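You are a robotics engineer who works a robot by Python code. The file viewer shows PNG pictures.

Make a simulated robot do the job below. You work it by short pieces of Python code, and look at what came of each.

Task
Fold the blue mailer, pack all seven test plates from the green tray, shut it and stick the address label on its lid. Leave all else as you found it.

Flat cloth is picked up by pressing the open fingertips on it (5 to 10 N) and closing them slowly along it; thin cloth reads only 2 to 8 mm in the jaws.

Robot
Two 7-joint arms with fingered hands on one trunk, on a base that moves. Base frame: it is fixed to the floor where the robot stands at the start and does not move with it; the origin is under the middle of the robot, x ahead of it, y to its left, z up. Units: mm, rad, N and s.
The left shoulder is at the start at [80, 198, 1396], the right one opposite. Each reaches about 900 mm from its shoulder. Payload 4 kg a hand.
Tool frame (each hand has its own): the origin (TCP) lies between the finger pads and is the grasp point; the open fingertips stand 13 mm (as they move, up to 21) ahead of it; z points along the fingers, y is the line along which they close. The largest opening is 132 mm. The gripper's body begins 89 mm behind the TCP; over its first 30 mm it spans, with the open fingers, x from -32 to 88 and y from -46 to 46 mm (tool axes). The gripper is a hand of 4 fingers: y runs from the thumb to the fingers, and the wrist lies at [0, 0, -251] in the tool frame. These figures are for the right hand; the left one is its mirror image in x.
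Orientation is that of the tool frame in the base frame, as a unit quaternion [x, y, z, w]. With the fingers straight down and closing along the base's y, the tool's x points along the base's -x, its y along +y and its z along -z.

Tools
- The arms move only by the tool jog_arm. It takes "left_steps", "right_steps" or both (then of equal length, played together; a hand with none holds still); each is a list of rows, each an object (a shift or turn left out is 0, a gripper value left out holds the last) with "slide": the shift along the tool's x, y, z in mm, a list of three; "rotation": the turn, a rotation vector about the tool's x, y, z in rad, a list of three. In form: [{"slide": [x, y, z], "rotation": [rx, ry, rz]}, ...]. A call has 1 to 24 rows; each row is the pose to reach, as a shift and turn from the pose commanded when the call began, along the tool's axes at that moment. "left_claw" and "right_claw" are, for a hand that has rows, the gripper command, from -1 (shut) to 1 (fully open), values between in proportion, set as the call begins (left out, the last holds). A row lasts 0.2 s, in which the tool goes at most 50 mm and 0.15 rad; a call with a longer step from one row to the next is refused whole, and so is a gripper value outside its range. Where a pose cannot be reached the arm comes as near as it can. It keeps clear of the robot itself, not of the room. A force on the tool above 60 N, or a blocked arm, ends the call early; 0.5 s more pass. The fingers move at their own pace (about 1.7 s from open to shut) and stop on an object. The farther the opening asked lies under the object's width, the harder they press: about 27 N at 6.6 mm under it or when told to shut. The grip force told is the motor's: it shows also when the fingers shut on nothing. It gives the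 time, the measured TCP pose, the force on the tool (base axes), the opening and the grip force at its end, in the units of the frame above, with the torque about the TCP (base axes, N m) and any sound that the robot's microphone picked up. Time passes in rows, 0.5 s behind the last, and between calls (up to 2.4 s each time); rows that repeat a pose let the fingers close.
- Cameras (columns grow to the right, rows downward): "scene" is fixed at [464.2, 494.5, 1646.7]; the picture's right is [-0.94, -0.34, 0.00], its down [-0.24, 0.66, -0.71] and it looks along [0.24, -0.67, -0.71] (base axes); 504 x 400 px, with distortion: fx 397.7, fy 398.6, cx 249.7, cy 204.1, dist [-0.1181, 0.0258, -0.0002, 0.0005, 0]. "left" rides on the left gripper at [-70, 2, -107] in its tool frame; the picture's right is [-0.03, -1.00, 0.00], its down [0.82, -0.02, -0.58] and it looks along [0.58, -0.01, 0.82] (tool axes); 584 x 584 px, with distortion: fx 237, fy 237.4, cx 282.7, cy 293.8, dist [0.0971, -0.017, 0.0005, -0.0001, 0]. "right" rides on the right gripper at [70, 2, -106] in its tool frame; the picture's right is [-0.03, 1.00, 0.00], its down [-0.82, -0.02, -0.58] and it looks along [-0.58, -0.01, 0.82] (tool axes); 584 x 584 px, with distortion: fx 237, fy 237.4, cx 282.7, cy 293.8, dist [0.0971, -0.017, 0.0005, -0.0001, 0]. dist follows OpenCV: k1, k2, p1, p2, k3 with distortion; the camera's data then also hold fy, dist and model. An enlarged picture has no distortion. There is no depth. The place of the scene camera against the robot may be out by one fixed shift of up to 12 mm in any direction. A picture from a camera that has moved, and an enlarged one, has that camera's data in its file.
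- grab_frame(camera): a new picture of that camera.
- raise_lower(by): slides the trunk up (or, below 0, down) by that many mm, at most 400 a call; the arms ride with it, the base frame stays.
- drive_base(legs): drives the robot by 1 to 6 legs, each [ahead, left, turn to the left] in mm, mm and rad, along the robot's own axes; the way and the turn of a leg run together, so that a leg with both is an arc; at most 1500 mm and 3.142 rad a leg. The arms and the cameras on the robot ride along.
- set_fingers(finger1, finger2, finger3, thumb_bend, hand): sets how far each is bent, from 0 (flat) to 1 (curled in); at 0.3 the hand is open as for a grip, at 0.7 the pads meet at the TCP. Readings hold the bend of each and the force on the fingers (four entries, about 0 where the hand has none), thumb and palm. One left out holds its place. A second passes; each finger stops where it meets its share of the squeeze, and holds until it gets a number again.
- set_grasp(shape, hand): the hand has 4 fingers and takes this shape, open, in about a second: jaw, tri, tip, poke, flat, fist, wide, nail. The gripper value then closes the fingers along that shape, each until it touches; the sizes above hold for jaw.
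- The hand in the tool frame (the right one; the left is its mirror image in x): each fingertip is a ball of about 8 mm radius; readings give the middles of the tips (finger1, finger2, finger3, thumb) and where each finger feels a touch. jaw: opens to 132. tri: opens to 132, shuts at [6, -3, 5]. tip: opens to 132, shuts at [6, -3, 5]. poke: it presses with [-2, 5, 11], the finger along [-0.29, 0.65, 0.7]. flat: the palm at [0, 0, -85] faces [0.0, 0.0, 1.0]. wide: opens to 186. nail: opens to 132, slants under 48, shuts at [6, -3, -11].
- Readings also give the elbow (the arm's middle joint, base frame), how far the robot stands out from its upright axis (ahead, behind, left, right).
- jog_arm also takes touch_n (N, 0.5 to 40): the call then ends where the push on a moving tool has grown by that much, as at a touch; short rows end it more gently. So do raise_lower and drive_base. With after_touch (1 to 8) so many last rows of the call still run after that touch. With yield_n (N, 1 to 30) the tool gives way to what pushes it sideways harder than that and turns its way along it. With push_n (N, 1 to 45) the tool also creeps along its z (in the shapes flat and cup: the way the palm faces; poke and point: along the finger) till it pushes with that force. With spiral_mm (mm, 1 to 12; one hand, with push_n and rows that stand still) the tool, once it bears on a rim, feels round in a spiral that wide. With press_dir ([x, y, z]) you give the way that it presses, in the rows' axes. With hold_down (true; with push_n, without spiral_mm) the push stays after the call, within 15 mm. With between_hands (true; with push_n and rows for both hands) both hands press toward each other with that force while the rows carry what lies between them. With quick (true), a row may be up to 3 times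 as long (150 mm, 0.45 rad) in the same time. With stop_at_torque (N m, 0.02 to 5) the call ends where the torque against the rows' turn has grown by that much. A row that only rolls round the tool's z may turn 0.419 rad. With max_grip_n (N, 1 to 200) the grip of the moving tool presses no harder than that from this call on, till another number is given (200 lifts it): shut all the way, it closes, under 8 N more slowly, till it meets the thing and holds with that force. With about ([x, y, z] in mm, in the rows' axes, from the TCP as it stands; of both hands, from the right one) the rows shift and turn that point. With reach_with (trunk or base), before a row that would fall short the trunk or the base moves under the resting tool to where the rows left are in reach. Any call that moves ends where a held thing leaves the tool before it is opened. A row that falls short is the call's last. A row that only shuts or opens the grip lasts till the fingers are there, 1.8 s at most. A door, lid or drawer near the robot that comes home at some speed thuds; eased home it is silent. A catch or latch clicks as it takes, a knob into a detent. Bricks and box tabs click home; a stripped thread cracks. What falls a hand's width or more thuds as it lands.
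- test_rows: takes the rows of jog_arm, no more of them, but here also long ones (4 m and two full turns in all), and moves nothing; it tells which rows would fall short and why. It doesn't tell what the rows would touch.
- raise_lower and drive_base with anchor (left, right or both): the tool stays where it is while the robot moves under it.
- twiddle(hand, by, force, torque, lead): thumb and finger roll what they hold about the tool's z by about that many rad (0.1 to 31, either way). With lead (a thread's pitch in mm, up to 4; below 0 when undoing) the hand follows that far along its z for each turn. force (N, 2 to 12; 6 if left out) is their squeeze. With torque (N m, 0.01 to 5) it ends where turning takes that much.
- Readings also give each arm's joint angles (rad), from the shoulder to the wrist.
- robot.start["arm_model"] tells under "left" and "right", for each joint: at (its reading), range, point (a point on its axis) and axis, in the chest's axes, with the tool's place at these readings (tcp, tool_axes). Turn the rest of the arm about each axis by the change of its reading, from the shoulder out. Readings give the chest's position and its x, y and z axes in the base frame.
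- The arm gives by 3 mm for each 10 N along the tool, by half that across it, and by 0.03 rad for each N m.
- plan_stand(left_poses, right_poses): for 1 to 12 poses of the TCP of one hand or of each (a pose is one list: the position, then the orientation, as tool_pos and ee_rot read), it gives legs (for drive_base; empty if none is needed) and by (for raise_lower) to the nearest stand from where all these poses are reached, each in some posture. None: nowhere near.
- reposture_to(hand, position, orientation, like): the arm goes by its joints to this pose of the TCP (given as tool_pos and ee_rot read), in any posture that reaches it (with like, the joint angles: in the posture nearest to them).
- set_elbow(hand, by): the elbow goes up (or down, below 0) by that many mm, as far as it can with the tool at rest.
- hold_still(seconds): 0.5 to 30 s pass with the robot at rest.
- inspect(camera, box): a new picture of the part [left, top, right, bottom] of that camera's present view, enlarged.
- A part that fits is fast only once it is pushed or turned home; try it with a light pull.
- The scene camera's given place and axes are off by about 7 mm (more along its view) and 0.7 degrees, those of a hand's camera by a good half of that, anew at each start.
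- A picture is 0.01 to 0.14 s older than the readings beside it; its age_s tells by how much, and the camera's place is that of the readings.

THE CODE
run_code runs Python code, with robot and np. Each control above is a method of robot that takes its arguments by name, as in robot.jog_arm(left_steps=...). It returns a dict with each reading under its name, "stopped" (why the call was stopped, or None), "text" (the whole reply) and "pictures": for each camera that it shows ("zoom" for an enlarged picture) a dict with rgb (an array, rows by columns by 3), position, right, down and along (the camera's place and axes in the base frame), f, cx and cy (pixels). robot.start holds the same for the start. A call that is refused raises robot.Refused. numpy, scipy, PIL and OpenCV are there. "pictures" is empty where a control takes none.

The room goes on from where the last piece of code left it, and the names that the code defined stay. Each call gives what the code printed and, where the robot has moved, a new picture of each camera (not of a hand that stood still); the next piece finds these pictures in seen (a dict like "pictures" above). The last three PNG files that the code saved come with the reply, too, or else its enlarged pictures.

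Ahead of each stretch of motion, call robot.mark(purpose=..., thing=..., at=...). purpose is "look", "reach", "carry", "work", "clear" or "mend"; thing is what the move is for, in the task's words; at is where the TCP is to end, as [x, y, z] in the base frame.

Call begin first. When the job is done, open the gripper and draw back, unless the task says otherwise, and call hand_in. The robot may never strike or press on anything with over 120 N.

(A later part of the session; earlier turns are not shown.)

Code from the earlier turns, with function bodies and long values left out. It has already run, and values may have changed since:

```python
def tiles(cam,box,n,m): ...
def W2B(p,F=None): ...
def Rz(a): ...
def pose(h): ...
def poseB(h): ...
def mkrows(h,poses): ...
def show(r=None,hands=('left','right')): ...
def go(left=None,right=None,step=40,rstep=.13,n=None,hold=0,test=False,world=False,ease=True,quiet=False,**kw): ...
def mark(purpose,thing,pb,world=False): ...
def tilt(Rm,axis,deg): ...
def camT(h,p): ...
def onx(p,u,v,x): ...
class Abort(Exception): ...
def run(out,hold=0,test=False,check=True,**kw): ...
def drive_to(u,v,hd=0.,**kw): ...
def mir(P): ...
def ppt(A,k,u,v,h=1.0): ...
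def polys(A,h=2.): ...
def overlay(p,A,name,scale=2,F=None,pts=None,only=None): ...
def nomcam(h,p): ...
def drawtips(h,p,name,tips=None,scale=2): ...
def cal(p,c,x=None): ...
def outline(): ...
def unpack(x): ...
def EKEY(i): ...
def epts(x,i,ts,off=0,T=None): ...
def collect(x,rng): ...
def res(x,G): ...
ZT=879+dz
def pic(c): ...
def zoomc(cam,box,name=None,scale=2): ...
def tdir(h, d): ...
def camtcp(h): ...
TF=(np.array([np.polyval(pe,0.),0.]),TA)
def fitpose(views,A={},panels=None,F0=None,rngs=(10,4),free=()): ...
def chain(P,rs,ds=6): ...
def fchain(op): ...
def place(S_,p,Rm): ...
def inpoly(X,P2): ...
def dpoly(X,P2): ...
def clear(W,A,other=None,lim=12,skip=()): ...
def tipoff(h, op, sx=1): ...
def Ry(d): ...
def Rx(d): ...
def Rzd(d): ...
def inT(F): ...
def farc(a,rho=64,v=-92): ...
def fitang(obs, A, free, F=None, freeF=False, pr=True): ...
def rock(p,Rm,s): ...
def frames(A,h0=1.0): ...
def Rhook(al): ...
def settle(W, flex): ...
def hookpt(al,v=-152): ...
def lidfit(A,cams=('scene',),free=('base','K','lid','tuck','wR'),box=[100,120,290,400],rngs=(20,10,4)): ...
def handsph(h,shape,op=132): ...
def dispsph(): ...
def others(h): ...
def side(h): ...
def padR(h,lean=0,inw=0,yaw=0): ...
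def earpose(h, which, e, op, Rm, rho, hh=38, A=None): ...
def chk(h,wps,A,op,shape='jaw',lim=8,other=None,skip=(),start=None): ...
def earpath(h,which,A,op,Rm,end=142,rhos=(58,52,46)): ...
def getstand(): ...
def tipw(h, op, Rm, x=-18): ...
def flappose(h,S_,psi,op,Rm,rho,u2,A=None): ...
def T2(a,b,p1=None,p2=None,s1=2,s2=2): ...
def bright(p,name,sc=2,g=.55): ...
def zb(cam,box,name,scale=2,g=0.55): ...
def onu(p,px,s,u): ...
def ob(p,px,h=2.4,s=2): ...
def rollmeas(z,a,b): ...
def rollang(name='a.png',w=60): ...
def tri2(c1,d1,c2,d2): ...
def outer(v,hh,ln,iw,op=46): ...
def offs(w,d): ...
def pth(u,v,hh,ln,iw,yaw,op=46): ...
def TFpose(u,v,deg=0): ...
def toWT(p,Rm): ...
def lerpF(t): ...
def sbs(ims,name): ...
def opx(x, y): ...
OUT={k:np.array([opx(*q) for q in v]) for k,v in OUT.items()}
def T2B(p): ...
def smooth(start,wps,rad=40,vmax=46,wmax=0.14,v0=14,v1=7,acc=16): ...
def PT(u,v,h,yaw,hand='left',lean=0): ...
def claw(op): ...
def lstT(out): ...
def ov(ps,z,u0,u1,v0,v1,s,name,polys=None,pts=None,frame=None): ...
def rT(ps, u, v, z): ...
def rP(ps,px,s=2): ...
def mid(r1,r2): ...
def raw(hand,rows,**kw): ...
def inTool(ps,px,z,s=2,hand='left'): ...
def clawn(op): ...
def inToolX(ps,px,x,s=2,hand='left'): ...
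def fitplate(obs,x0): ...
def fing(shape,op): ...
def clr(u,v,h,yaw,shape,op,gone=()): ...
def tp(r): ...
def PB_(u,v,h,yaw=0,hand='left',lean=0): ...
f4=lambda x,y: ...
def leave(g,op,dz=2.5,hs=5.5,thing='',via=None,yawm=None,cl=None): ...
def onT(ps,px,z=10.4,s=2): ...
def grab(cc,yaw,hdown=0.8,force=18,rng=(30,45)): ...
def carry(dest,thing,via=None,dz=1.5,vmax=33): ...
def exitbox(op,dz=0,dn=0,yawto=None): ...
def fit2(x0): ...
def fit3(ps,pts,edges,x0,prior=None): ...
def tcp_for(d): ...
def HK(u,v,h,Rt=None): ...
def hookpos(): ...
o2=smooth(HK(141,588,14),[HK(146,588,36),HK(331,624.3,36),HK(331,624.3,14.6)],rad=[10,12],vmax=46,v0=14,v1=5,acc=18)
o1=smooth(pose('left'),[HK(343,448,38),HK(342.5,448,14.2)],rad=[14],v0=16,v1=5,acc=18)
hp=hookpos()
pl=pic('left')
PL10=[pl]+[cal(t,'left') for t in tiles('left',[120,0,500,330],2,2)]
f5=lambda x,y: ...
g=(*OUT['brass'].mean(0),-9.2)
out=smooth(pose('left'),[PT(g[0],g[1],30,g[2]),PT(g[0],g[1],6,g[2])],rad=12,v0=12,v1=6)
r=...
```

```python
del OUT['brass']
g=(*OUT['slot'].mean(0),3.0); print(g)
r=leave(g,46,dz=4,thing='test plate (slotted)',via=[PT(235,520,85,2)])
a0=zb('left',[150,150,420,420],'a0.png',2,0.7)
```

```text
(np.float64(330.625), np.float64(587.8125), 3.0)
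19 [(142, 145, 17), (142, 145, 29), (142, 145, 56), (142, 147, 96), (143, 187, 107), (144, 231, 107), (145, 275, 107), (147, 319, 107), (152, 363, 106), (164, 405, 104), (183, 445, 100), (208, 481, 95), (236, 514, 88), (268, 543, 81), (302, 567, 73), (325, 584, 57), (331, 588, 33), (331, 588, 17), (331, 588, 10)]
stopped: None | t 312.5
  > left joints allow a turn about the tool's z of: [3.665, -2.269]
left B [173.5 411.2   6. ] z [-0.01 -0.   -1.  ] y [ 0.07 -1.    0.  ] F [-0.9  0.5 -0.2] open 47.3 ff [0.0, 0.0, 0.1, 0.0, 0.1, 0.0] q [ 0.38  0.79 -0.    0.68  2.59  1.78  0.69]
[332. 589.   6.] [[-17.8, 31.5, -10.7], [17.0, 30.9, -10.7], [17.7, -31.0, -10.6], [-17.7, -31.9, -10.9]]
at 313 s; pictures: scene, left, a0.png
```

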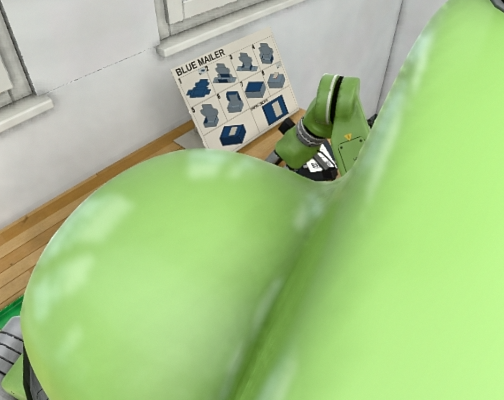

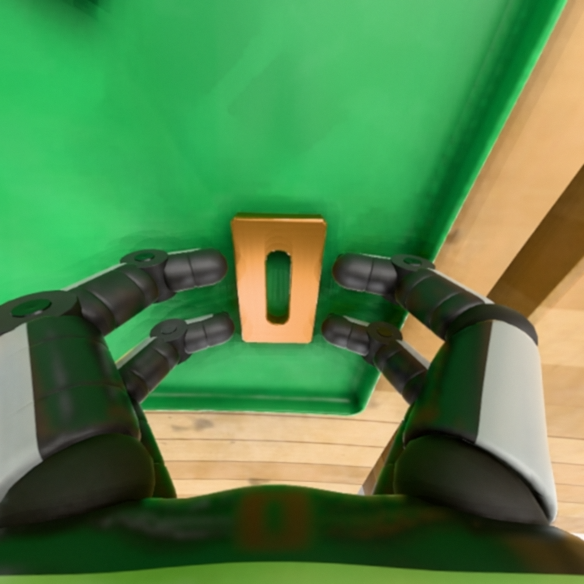

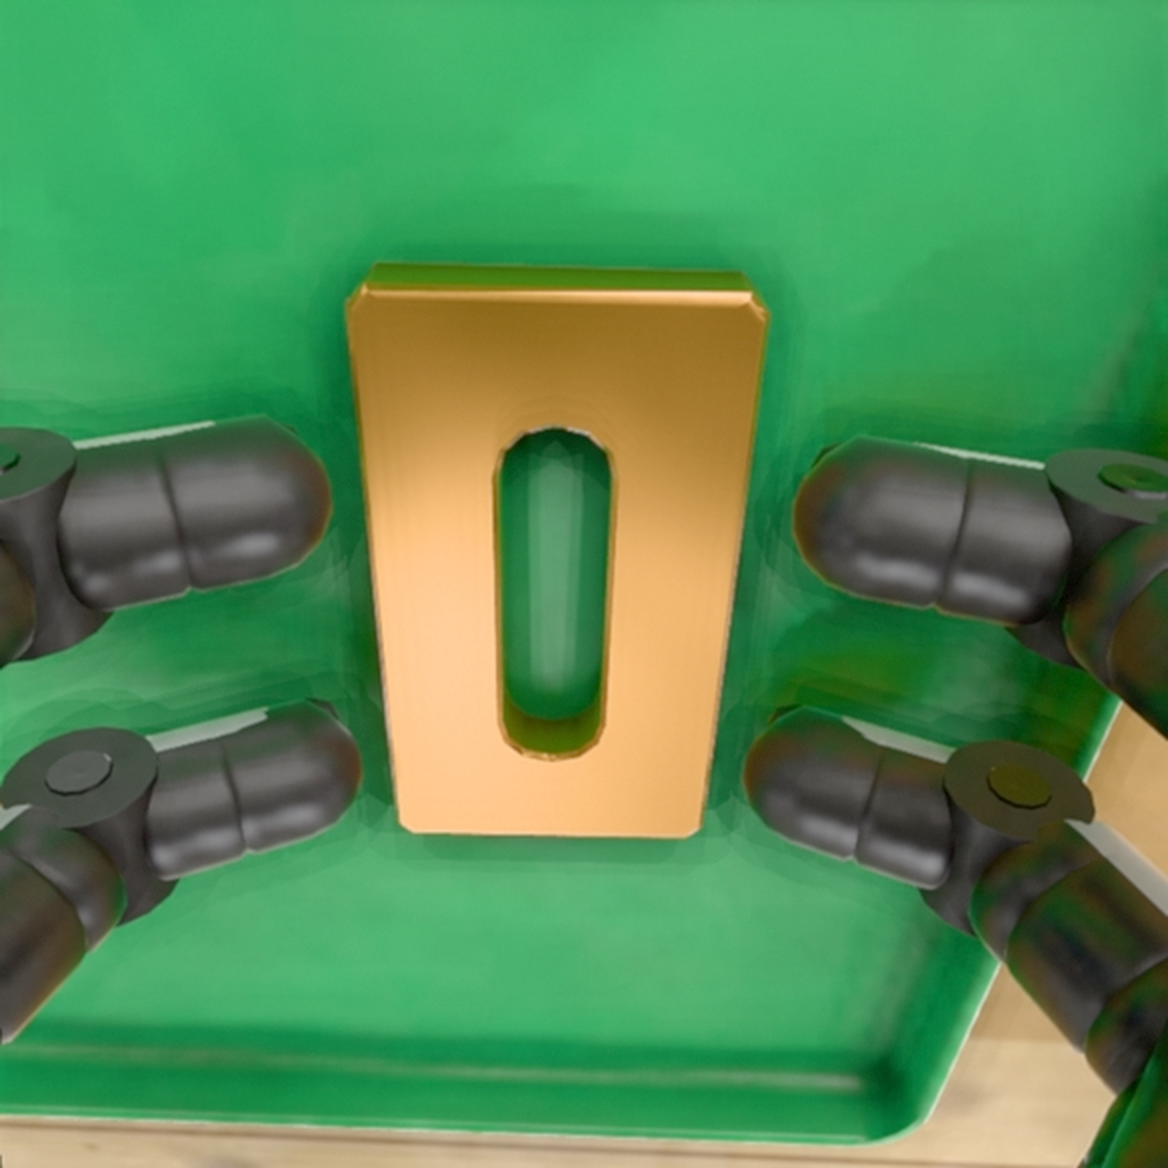

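```python
cc=np.mean([onT(a0,q) for q in [(346,288),(771,299),(700,838),(399,833)]],0); print(cc)
if grab(cc,3.0,hdown=1.0,rng=(29,41)):
    r=carry((-4,35,10.2,0),'test plate (slotted)',via=[PT(215,520,62,2)],dz=3)
    a=zb('left',[120,120,460,460],'a.png',2,0.6)
```

```text
[332.39597731 589.02544333]
[333.2 589.8   1.7] [-0.1, 0.2, 3.6]
  open 47.3 gf 0.2 h 1.7 tips [[-17.8, 31.5, -10.7], [17.0, 30.9, -10.7], [17.7, -31.0, -10.6], [-17.7, -31.9, -10.9]] touch [[-18.3, 27.1, -3.3], [18.2, 26.6, -2.6], [17.5, -26.4, -2.2], None] ff [0.6, 0.7, 1.9, 0.1, 0.0, 0.0] mean None
  open 35.3 gf 18.2 h -0.4 tips [[-18.2, 25.5, -11.8], [17.6, 25.6, -12.6], [18.0, -24.4, -12.3], [-18.1, -26.3, -12.6]] touch [[-17.6, 19.8, -11.4], [18.7, 20.8, -11.4], [18.0, -20.2, -10.5], [-19.0, -20.5, -8.9]] ff [14.5, 14.4, 14.1, 0.1, 14.8, 0.1] mean [0.13, -0.7, 3.11]
grip ok True
21 [(332, 589, 11), (332, 589, 31), (318, 580, 53), (290, 564, 57), (262, 547, 60), (237, 527, 64), (216, 504, 70), (197, 478, 76), (182, 450, 83), (170, 421, 90), (159, 391, 96), (152, 360, 100), (148, 327, 102), (147, 295, 102), (147, 263, 102), (147, 231, 98), (147, 217, 74), (147, 217, 49), (147, 217, 31), (147, 217, 19), (147, 217, 13)]
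stopped: None | t 319.4
  > left joints allow a turn about the tool's z of: [4.363, -1.745]
left B [-5.3 33.4 12.5] z [ 0.01  0.   -1.  ] y [ 0. -1. -0.] F [-1.2 -0.2 -1. ] open 33.6 ff [13.6, 12.2, 13.5, 0.0, 13.3, 0.1] q [-0.45  0.    0.2   1.66  2.26  2.35  1.13]
  open 33.6 gf 17.5 h 12.5 tips [[-17.9, 23.8, -11.8], [17.6, 25.6, -12.6], [17.7, -25.1, -10.9], [-19.5, -26.5, -11.9]] touch [[-17.8, 18.9, -7.1], [21.5, 19.0, -8.0], [18.8, -20.6, -3.4], [-16.2, -21.7, -3.7]] ff [13.6, 12.2, 13.5, 0.0, 13.3, 0.1] mean None
at 319 s; pictures: scene, left, a.png
```

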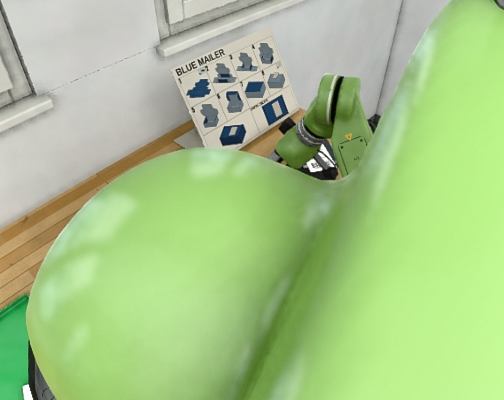

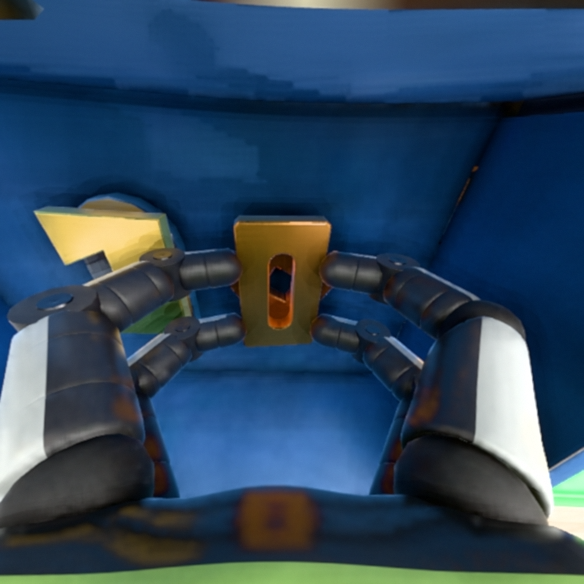

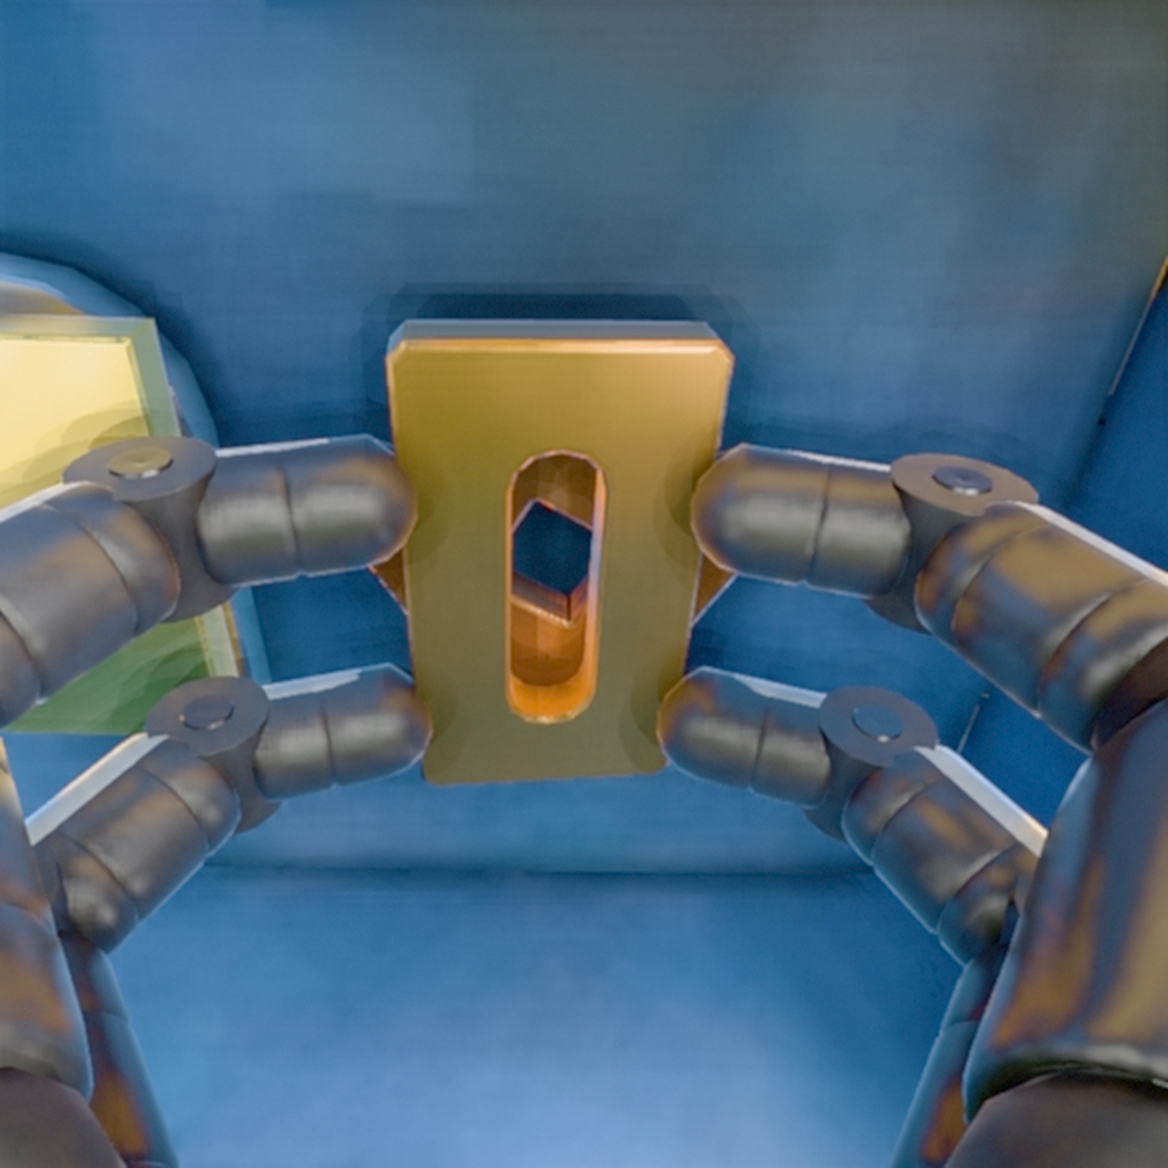

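```python
del OUT['slot']
r=raw('left',[(0,0,1.5),(0,0,2.5)]); print(r['left_force'], np.round(poseB('left')[0],1))
g=(162.7,581.6,-16.1)
r=leave(g,48,dz=2 if r['left_force'][2]>1 else 1,hs=7,thing='test plate (three holes)')
a0=zb('left',[150,150,420,420],'a0.png',2,0.7)
pl=pic('left'); ov([pl],ZT+10.4,70,300,410,670,4,'o.png',OUT)
```

```text
[0.5, 0.7, 5.6] [-4.8 33.5 11.5]
16 [(146, 215, 14), (146, 215, 25), (146, 215, 51), (146, 216, 90), (146, 252, 105), (147, 295, 105), (148, 338, 104), (149, 381, 102), (151, 424, 97), (154, 467, 89), (157, 509, 80), (160, 548, 71), (162, 575, 54), (163, 582, 32), (163, 582, 16), (163, 582, 9)]
stopped: None | t 323.4
  > left joints allow a turn about the tool's z of: [3.142, -2.967]
left B [  3.7 401.4   5.2] z [-0.01 -0.   -1.  ] y [-0.26 -0.97  0.  ] F [ 0.1 -0.2  0. ] open 48.6 ff [0.0, 0.0, 0.0, 0.0, 0.1, 0.1] q [ 0.53  0.01  0.4   1.36  2.35  2.23 -0.03]
[162.1 582.8   5.2] [[-18.1, 31.7, -10.0], [18.7, 31.7, -11.2], [18.0, -31.8, -11.1], [-18.3, -31.2, -11.0]]
at 323 s; pictures: scene, left, a0.png, o.png
```

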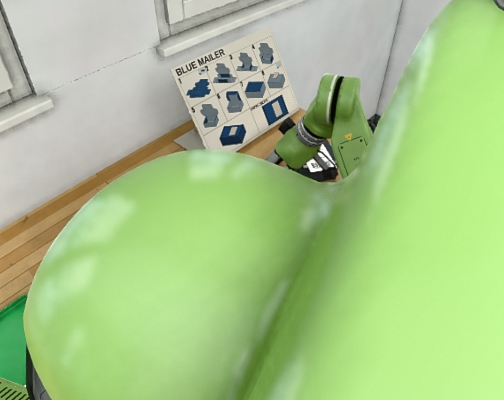

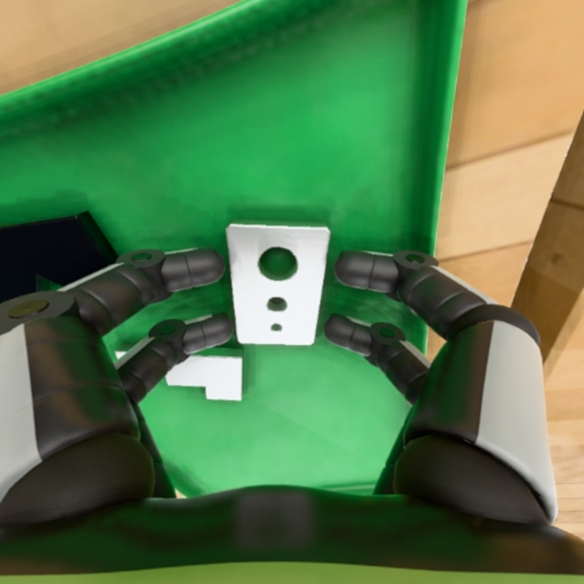

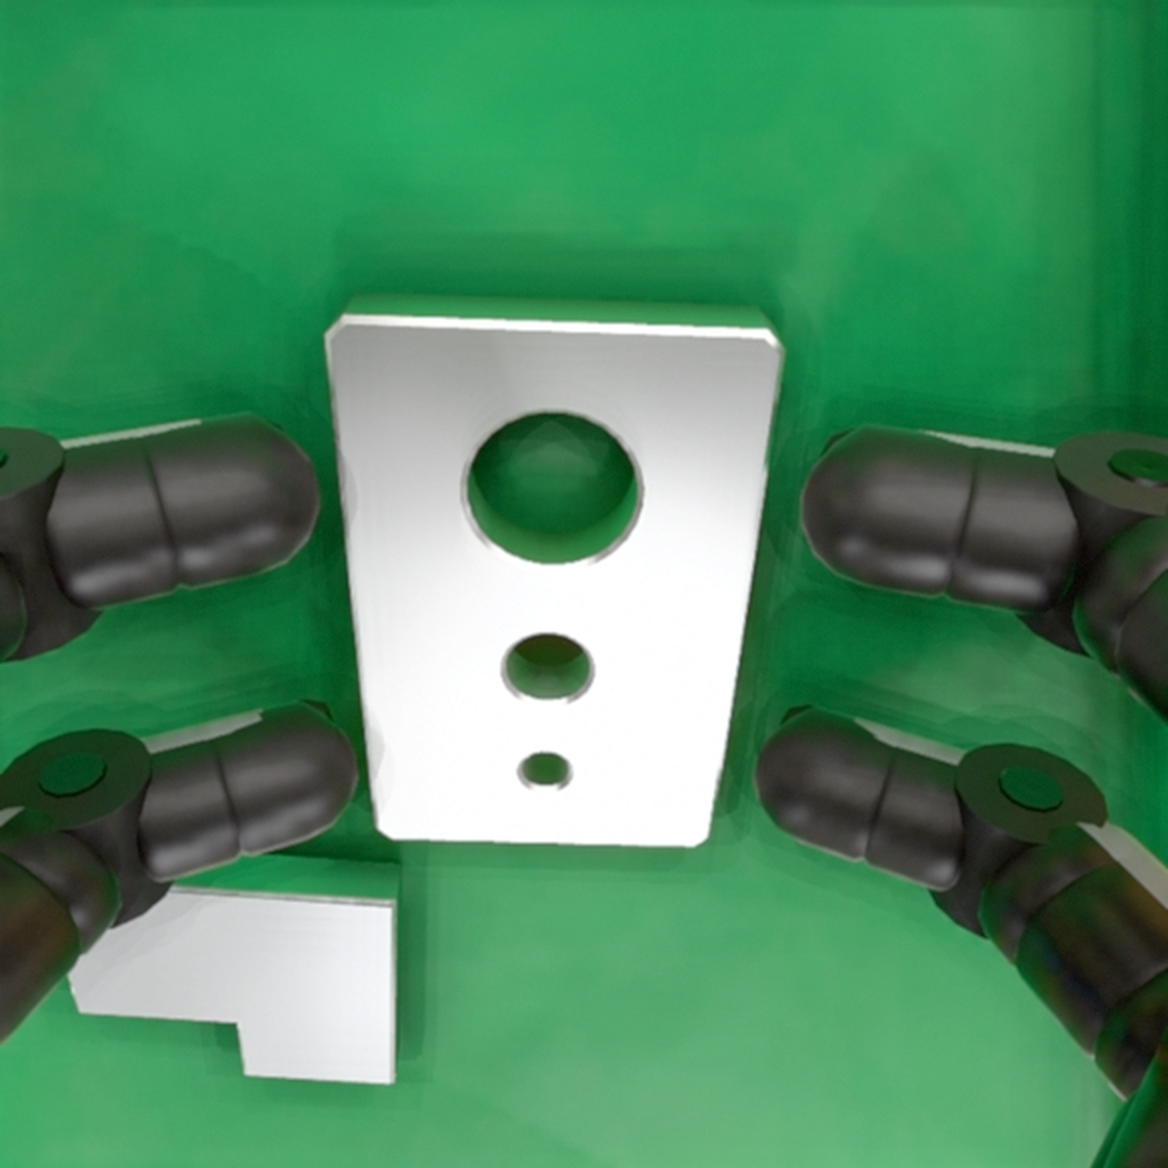

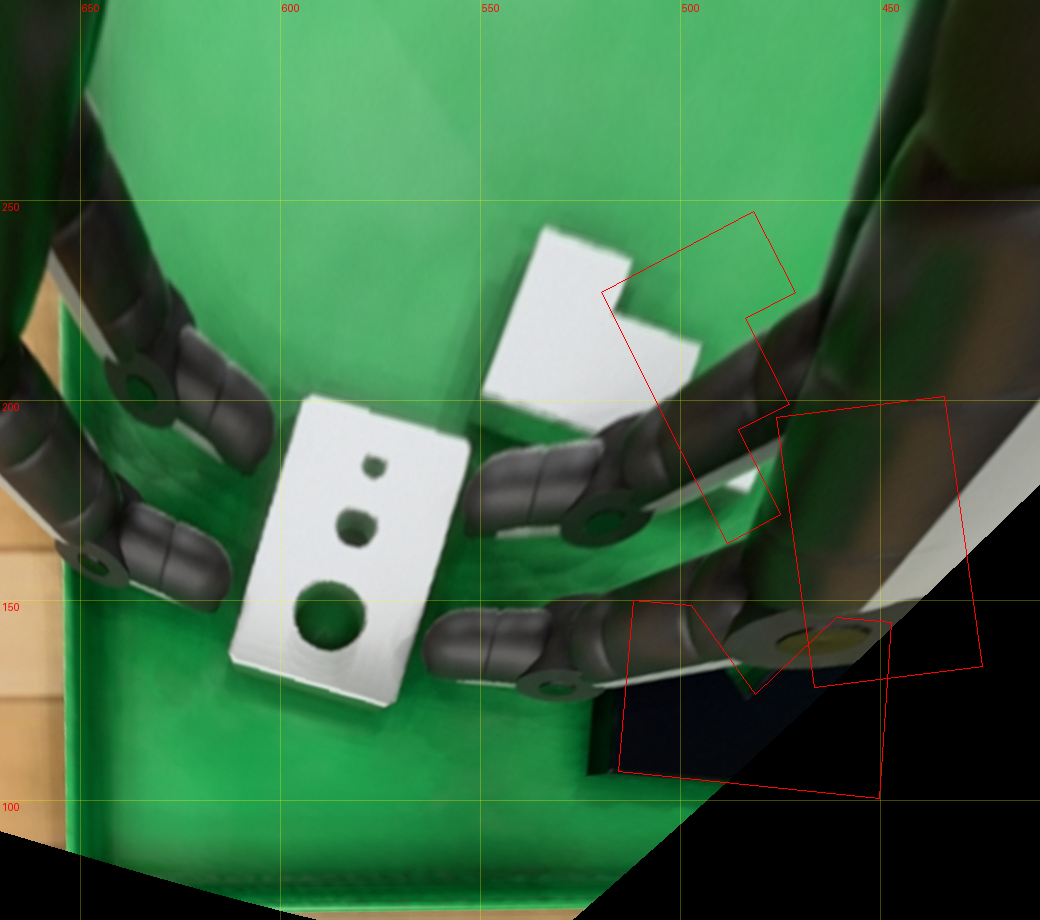

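```python
P4=np.array([onT(a0,q) for q in [(324,314),(788,329),(707,847),(378,839)]]); cc=P4.mean(0); d_=(P4[2]+P4[3]-P4[0]-P4[1]); yw=np.degrees(np.arctan2(d_[1],d_[0])); print(cc,yw)
cc=cc+d_/np.linalg.norm(d_)*0.8
ST0=[onT(a0,q) for q in [(396,901),(394,1083),(243,1075),(238,1023),(78,1014),(175,892)]]; print(np.round(ST0,1))
if grab(cc,yw,hdown=0.8,rng=(32,44)):
    r=carry((-6,-36,18.4,0),'test plate (three holes)',dz=3)
    a=zb('left',[120,120,460,460],'a.png',2,0.6)
```

```text
[162.48778673 582.70990404] -16.717610129533405
[[201.8 550. ]
 [243.3 534.4]
 [235.1 511.7]
 [222.2 516.9]
 [214.  494.3]
 [192.6 521.3]]
[164.3 581.7   2.1] [-0.5, -0.1, 3.5]
  open 48.7 gf 0.1 h 2.1 tips [[-18.2, 31.3, -11.5], [18.7, 31.7, -11.2], [18.0, -31.8, -11.1], [-18.3, -31.2, -11.0]] touch [[-16.3, 28.6, -1.7], None, [20.3, -28.6, -3.0], None] ff [2.3, 0.1, 1.4, 0.0, 0.1, 0.0] mean None
  open 39.3 gf 18.1 h 0.6 tips [[-18.2, 27.8, -12.0], [18.1, 27.3, -12.1], [18.2, -27.3, -11.7], [-18.8, -26.2, -10.7]] touch [[-18.4, 23.3, -11.3], [17.7, 22.0, -9.8], [18.7, -22.4, -9.7], [-19.8, -21.0, -7.5]] ff [14.1, 14.7, 13.6, 0.0, 14.8, 0.0] mean [-0.12, -0.77, 2.82]
grip ok True
21 [(165, 583, 12), (165, 583, 31), (163, 569, 54), (161, 539, 63), (159, 508, 71), (156, 477, 78), (154, 447, 85), (151, 416, 92), (150, 385, 97), (148, 353, 100), (147, 322, 102), (146, 290, 102), (146, 258, 102), (145, 227, 102), (144, 195, 102), (144, 164, 100), (143, 146, 80), (143, 146, 56), (143, 146, 38), (143, 146, 27), (143, 146, 21)]
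stopped: None | t 330.7
  > left joints allow a turn about the tool's z of: [4.538, -1.745]
left B [ -5.  -36.3  22.8] z [ 0.  0. -1.] y [ 0. -1. -0.] F [-0.2 -0.5 -1.6] open 37.8 ff [13.3, 13.8, 12.4, 0.0, 13.9, 0.0] q [-0.61  0.15  0.11  1.61  2.25  2.37  1.27]
  open 37.8 gf 18.0 h 22.8 tips [[-17.9, 26.4, -11.3], [17.9, 27.6, -10.5], [18.0, -26.0, -11.8], [-17.9, -26.2, -10.9]] touch [[-18.2, 23.2, -3.4], [18.4, 23.2, -3.8], [17.5, -20.6, -6.9], [-14.9, -20.5, -5.2]] ff [13.3, 13.8, 12.4, 0.0, 13.9, 0.0] mean None
at 331 s; pictures: scene, left, a.png
```

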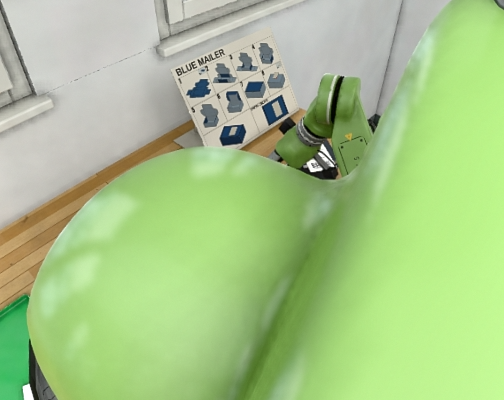

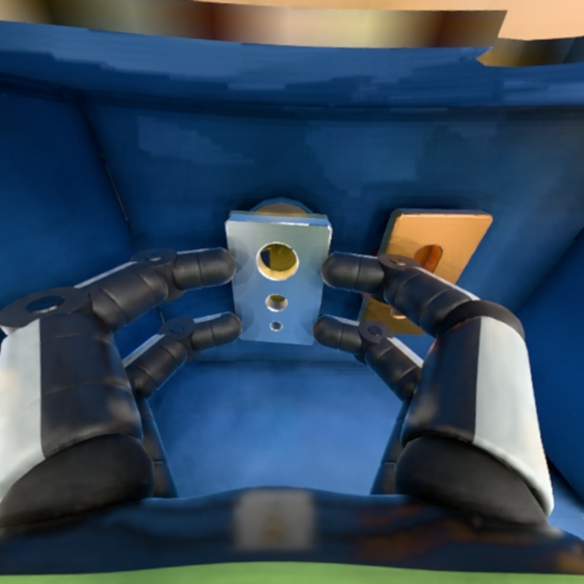

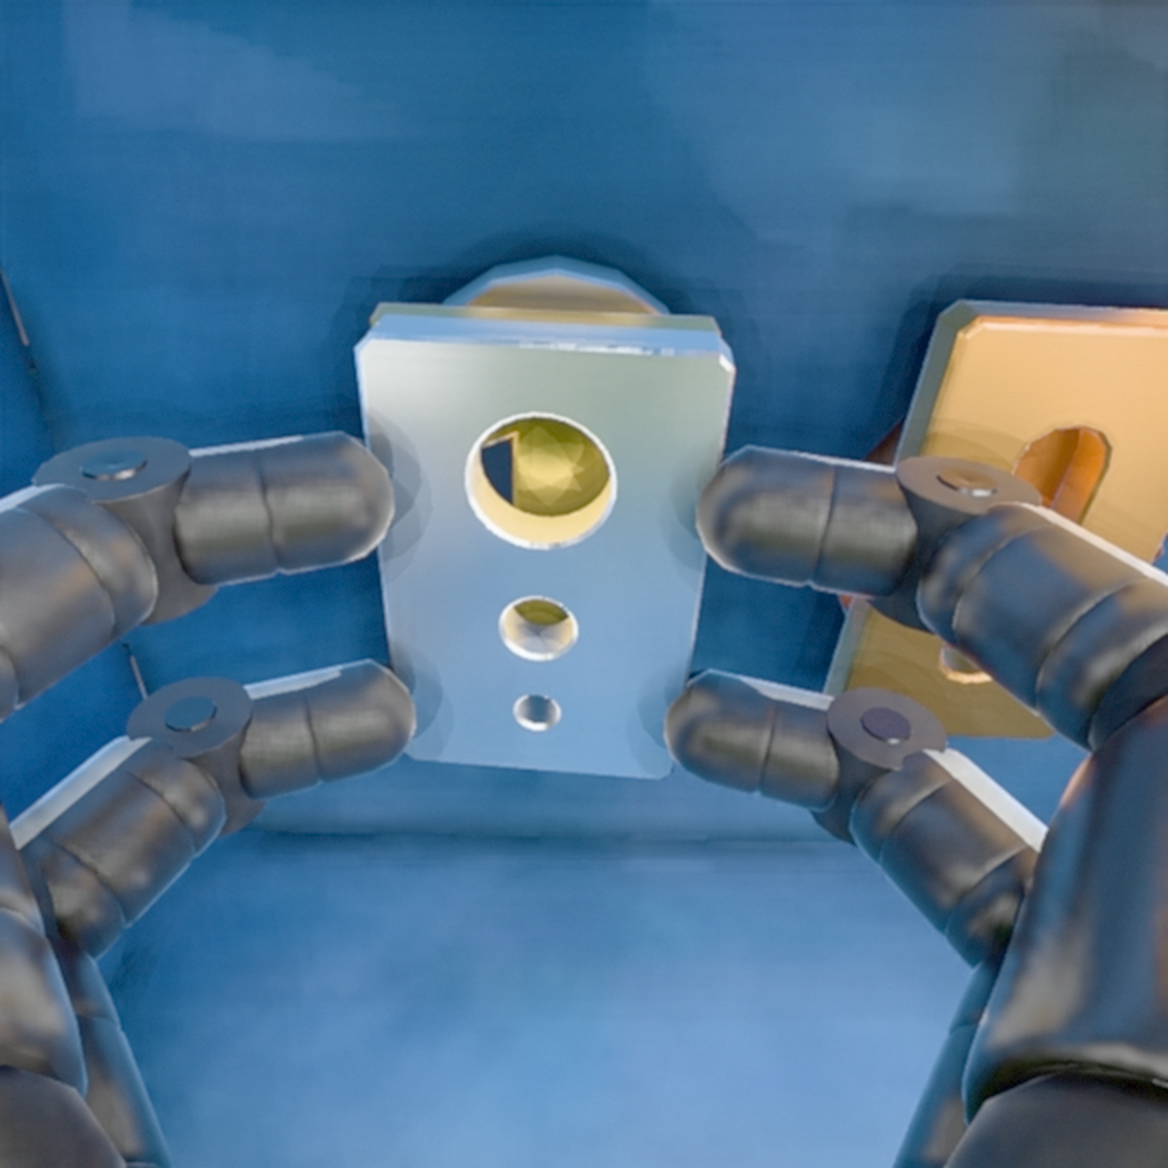

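```python
del OUT['holes']
A_=np.array([201.6,550.0]); sd=np.array([-np.cos(np.radians(69.9)),-np.sin(np.radians(69.9))]); wd=np.array([-sd[1],sd[0]]); 
if wd[0]<0: wd=-wd
OUT['step']=np.array([A_+s*sd+w_*wd for s,w_ in [(0,0),(0,44.2),(24,44.2),(24,30),(48,30),(48,15),(71.5,15),(71.5,0)]])
print(np.round(OUT['step'],1).tolist())
cS=A_+45.5*sd+11.3*wd; g=(cS[0],cS[1],57.6); print(g, clr(g[0],g[1],1.2,g[2],'nail',38))
r=raw('left',[(0,0,2),(0,0,3.5)]); print(r['left_force'], np.round(poseB('left')[0],1))
r=leave(g,44,dz=2 if r['left_force'][2]>1 else 1,hs=9,thing='test plate (stepped)')
a0=zb('left',[150,150,420,420],'a0.png',2,0.7)
```

```text
[[201.6, 550.0], [243.1, 534.8], [234.9, 512.3], [221.5, 517.2], [213.3, 494.6], [199.2, 499.8], [191.1, 477.7], [177.0, 482.9]]
(np.float64(196.57524894502467), np.float64(503.38785698087327), 57.6) {('dark', (-1, -1)): -0.1, ('step', (1, -1)): 3.4, ('step', (1, 1)): 1.8}
[-0.3, 0.2, 4.0] [ -4.  -37.7  19.7]
18 [(145, 144, 22), (145, 144, 34), (145, 144, 60), (145, 148, 98), (146, 190, 105), (146, 233, 105), (147, 276, 105), (148, 320, 105), (151, 363, 103), (157, 400, 98), (164, 428, 92), (173, 451, 84), (182, 472, 76), (189, 487, 68), (194, 497, 57), (197, 503, 34), (197, 503, 18), (197, 503, 11)]
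stopped: None | t 335.7
  > left joints allow a turn about the tool's z of: [4.538, -1.571]
left B [ 41.2 324.6  10. ] z [-0.01  0.   -1.  ] y [ 0.85 -0.52 -0.01] F [ 0.9  0.3 -0.7] open 42.7 ff [0.0, 0.0, 0.1, 0.0, 0.0, 0.0] q [0.32 0.14 0.13 1.55 2.28 2.32 1.4 ]
[198.  505.2  10. ] [[-18.0, 29.8, -10.1], [18.5, 30.0, -11.4], [17.9, -29.5, -10.5], [-17.9, -30.0, -11.3]]
at 336 s; pictures: scene, left, a0.png
```

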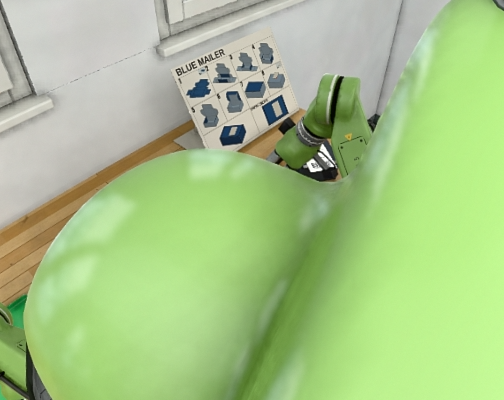

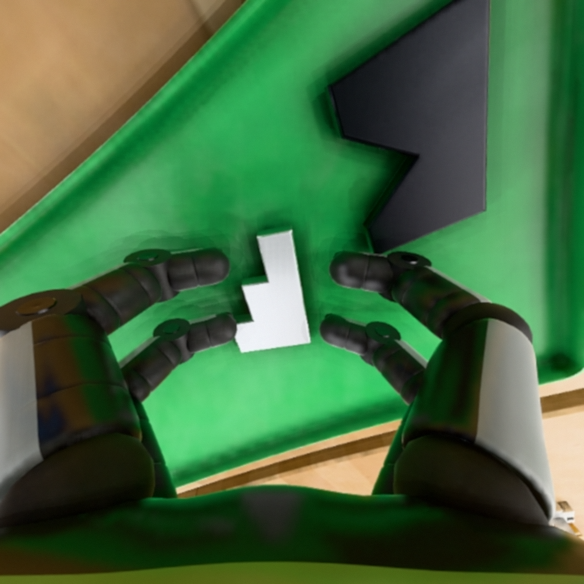

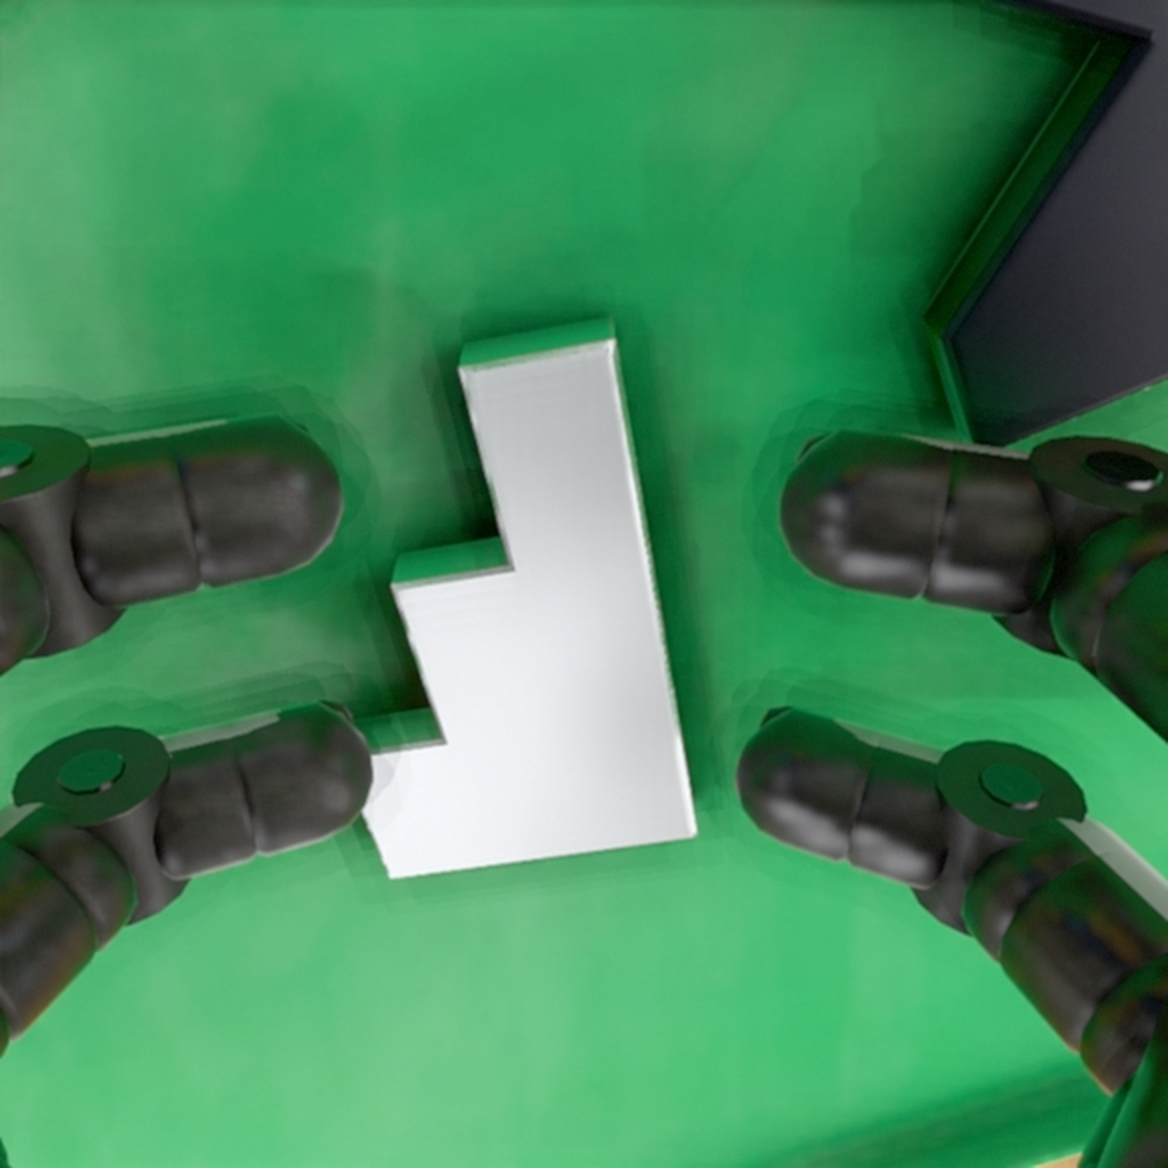

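```python
Q=np.array([onT(a0,q) for q in [(696,835),(390,878),(446,743),(392,585),(513,567),(460,367),(616,339)]])
A_=Q[0]; sd=(Q[6]-Q[0])/np.linalg.norm(Q[6]-Q[0]); wd=np.array([-sd[1],sd[0]]); wd=wd if wd[0]>0 else -wd
print(np.round(A_,1),np.degrees(np.arctan2(-sd[1],-sd[0])),np.round([((q-A_)@sd,(q-A_)@wd) for q in Q],1).tolist())
b=zb('left',[310,0,510,280],'b.png',2,0.5)
```

```text
[202.  551.6] 69.25864649870513 [[0.0, 0.0], [-0.6, 44.0], [22.9, 29.9], [47.7, 30.0], [47.6, 15.7], [72.0, 16.0], [72.0, -0.0]]
at 336 s; pictures: b.png
```

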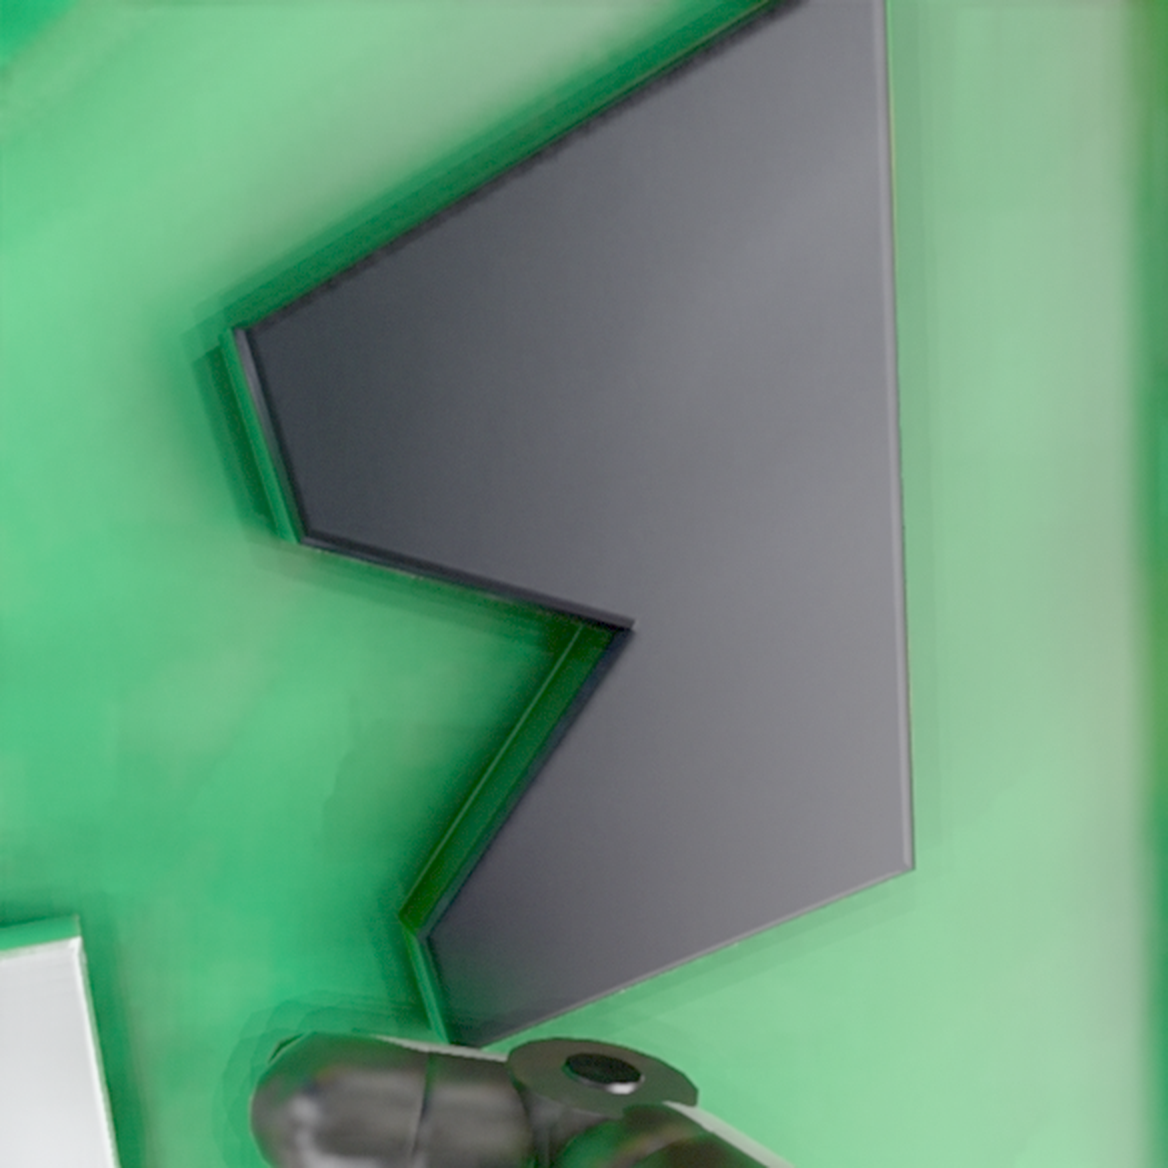

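```python
D_=np.array([onT(b,q) for q in [(233,328),(304,543),(628,627),(425,935),(914,869),(888,5)]]); print(np.round(D_,1).tolist())
OUT['step']=np.array([A_+s*sd+w_*wd for s,w_ in [(0,0),(0,44.2),(23.3,44.2),(23.3,30),(47.7,30),(47.7,15.8),(72,15.8),(72,0)]])
cS=A_+45.8*sd+11.8*wd; yS=69.26-11.6
print(cS,clr(cS[0],cS[1],1.2,yS,'nail',37))
r=run({'left':[PT(cS[0],cS[1],9.5,yS),PT(cS[0],cS[1],7,yS),PT(cS[0],cS[1],4,yS),PT(cS[0],cS[1],1.2,yS)]},left_claw=clawn(37)); print(np.round(W2B(pose('left')[0],TF),1),r['left_force']); tp(r)
if np.linalg.norm(r['left_force'])<7:
    r=raw('left',[(0,0,0)]*6,left_claw=-1,max_grip_n=18,push_n=4); tp(r)
a=zb('left',[150,150,420,420],'a.png',2,0.7)
```

```text
[[144.4, 450.2], [145.2, 465.2], [124.3, 484.6], [147.8, 501.3], [106.0, 519.0], [101.3, 457.3]]
[196.781859   504.60196936] {('dark', (-1, -1)): 0.1, ('step', (1, -1)): 2.7, ('step', (1, 1)): 2.4}
[196.2 504.3   3.3] [-0.1, -0.3, 4.7]
  open 36.1 gf 0.1 h 3.3 tips [[-18.2, 25.9, -10.4], [18.6, 27.6, -10.4], [18.3, -27.1, -11.2], [-18.6, -26.6, -11.3]] touch [None, None, None, [-19.5, -43.7, -9.4]] ff [0.0, 0.0, 0.0, 0.0, 4.9, 0.0] mean None
  open 20.0 gf 17.7 h 1.5 tips [[-18.1, 12.7, -11.6], [18.0, 21.0, -12.3], [17.8, -20.5, -11.3], [-18.2, -15.3, -11.4]] touch [[-21.7, 7.9, -5.8], [17.0, 16.6, -6.9], [22.9, -15.1, -6.0], [-14.2, -10.3, -6.0]] ff [12.7, 15.5, 13.8, 0.1, 14.2, 0.0] mean [-0.64, 0.6, 4.29]
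at 340 s; pictures: scene, left, a.png
```

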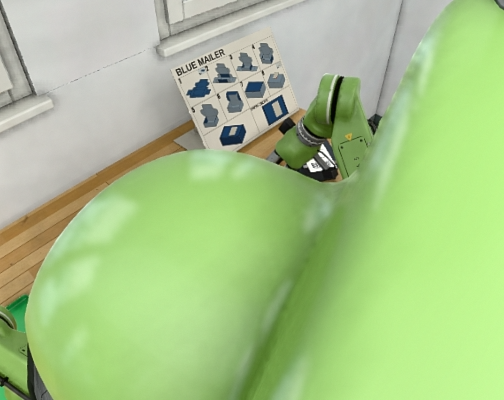

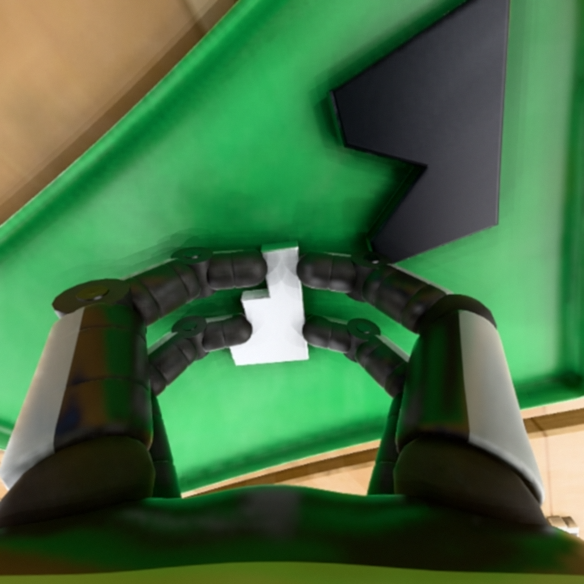

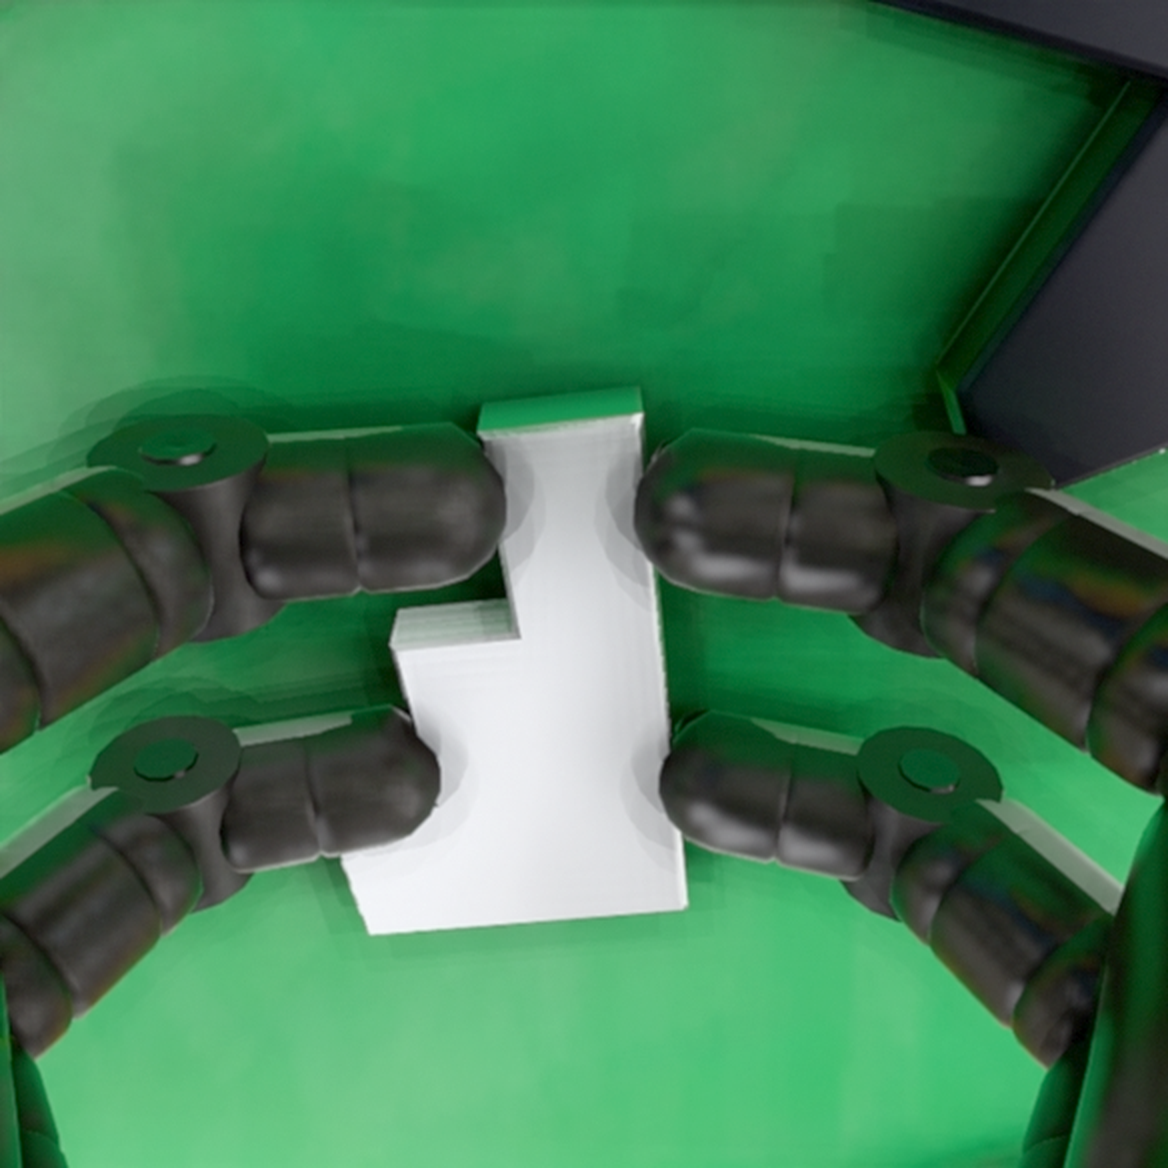

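```python
A2,H2=onT(a,(688,908)),onT(a,(644,412)); sd2=(H2-A2)/np.linalg.norm(H2-A2); wd2=np.array([-sd2[1],sd2[0]]); wd2=wd2 if wd2[0]>0 else -wd2
com=A2+27.4*sd2+17.6*wd2; pT=W2B(pose('left')[0],TF); Rt=Rz(-TF[1])@pose('left')[1]; hy=np.degrees(np.arctan2(Rt[1,0],Rt[0,0])); py=np.degrees(np.arctan2(-sd2[1],-sd2[0]))
rel=Rz(np.radians(-py))[:2,:2]@(com-pT[:2]); print(hy,py,rel)
dest=(2-rel[0],33.5-rel[1],18.0,hy-py); print(dest)
del OUT['step']
r=carry(dest,'test plate (stepped)',dz=3)
a=zb('left',[120,120,460,460],'a.png',2,0.6)
```

```text
57.92375374130051 66.50602069176817 [18.07218785 -4.13921204]
(np.float64(-16.072187848123537), np.float64(37.639212040952536), 18.0, np.float64(-8.582266950467663))
19 [(196, 505, 13), (196, 504, 31), (192, 494, 54), (188, 483, 61), (181, 464, 68), (174, 445, 76), (167, 426, 83), (160, 406, 89), (155, 385, 94), (149, 360, 98), (145, 329, 101), (141, 298, 102), (139, 267, 102), (136, 236, 99), (135, 219, 78), (135, 219, 55), (135, 219, 38), (135, 219, 26), (135, 219, 21)]
stopped: None | t 344.5
  > left joints allow a turn about the tool's z of: [4.189, -2.094]
left B [-17.3  37.1  20. ] z [ 0.    0.01 -1.  ] y [-0.14 -0.99 -0.01] F [-0.2  0.2 -0.1] open 18.5 ff [12.1, 17.0, 12.3, 0.0, 12.9, 0.0] q [-0.46 -0.04  0.21  1.71  2.22  2.41  0.94]
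  open 18.5 gf 18.0 h 20.0 tips [[-18.2, 11.9, -11.1], [18.7, 21.8, -10.7], [17.8, -19.6, -11.9], [-17.9, -15.4, -11.1]] touch [[-21.7, 7.4, -5.5], [18.3, 17.9, -6.0], [22.2, -14.8, -4.9], [-14.9, -10.3, -4.8]] ff [12.1, 17.0, 12.3, 0.0, 12.9, 0.0] mean None
at 345 s; pictures: scene, left, a.png
```

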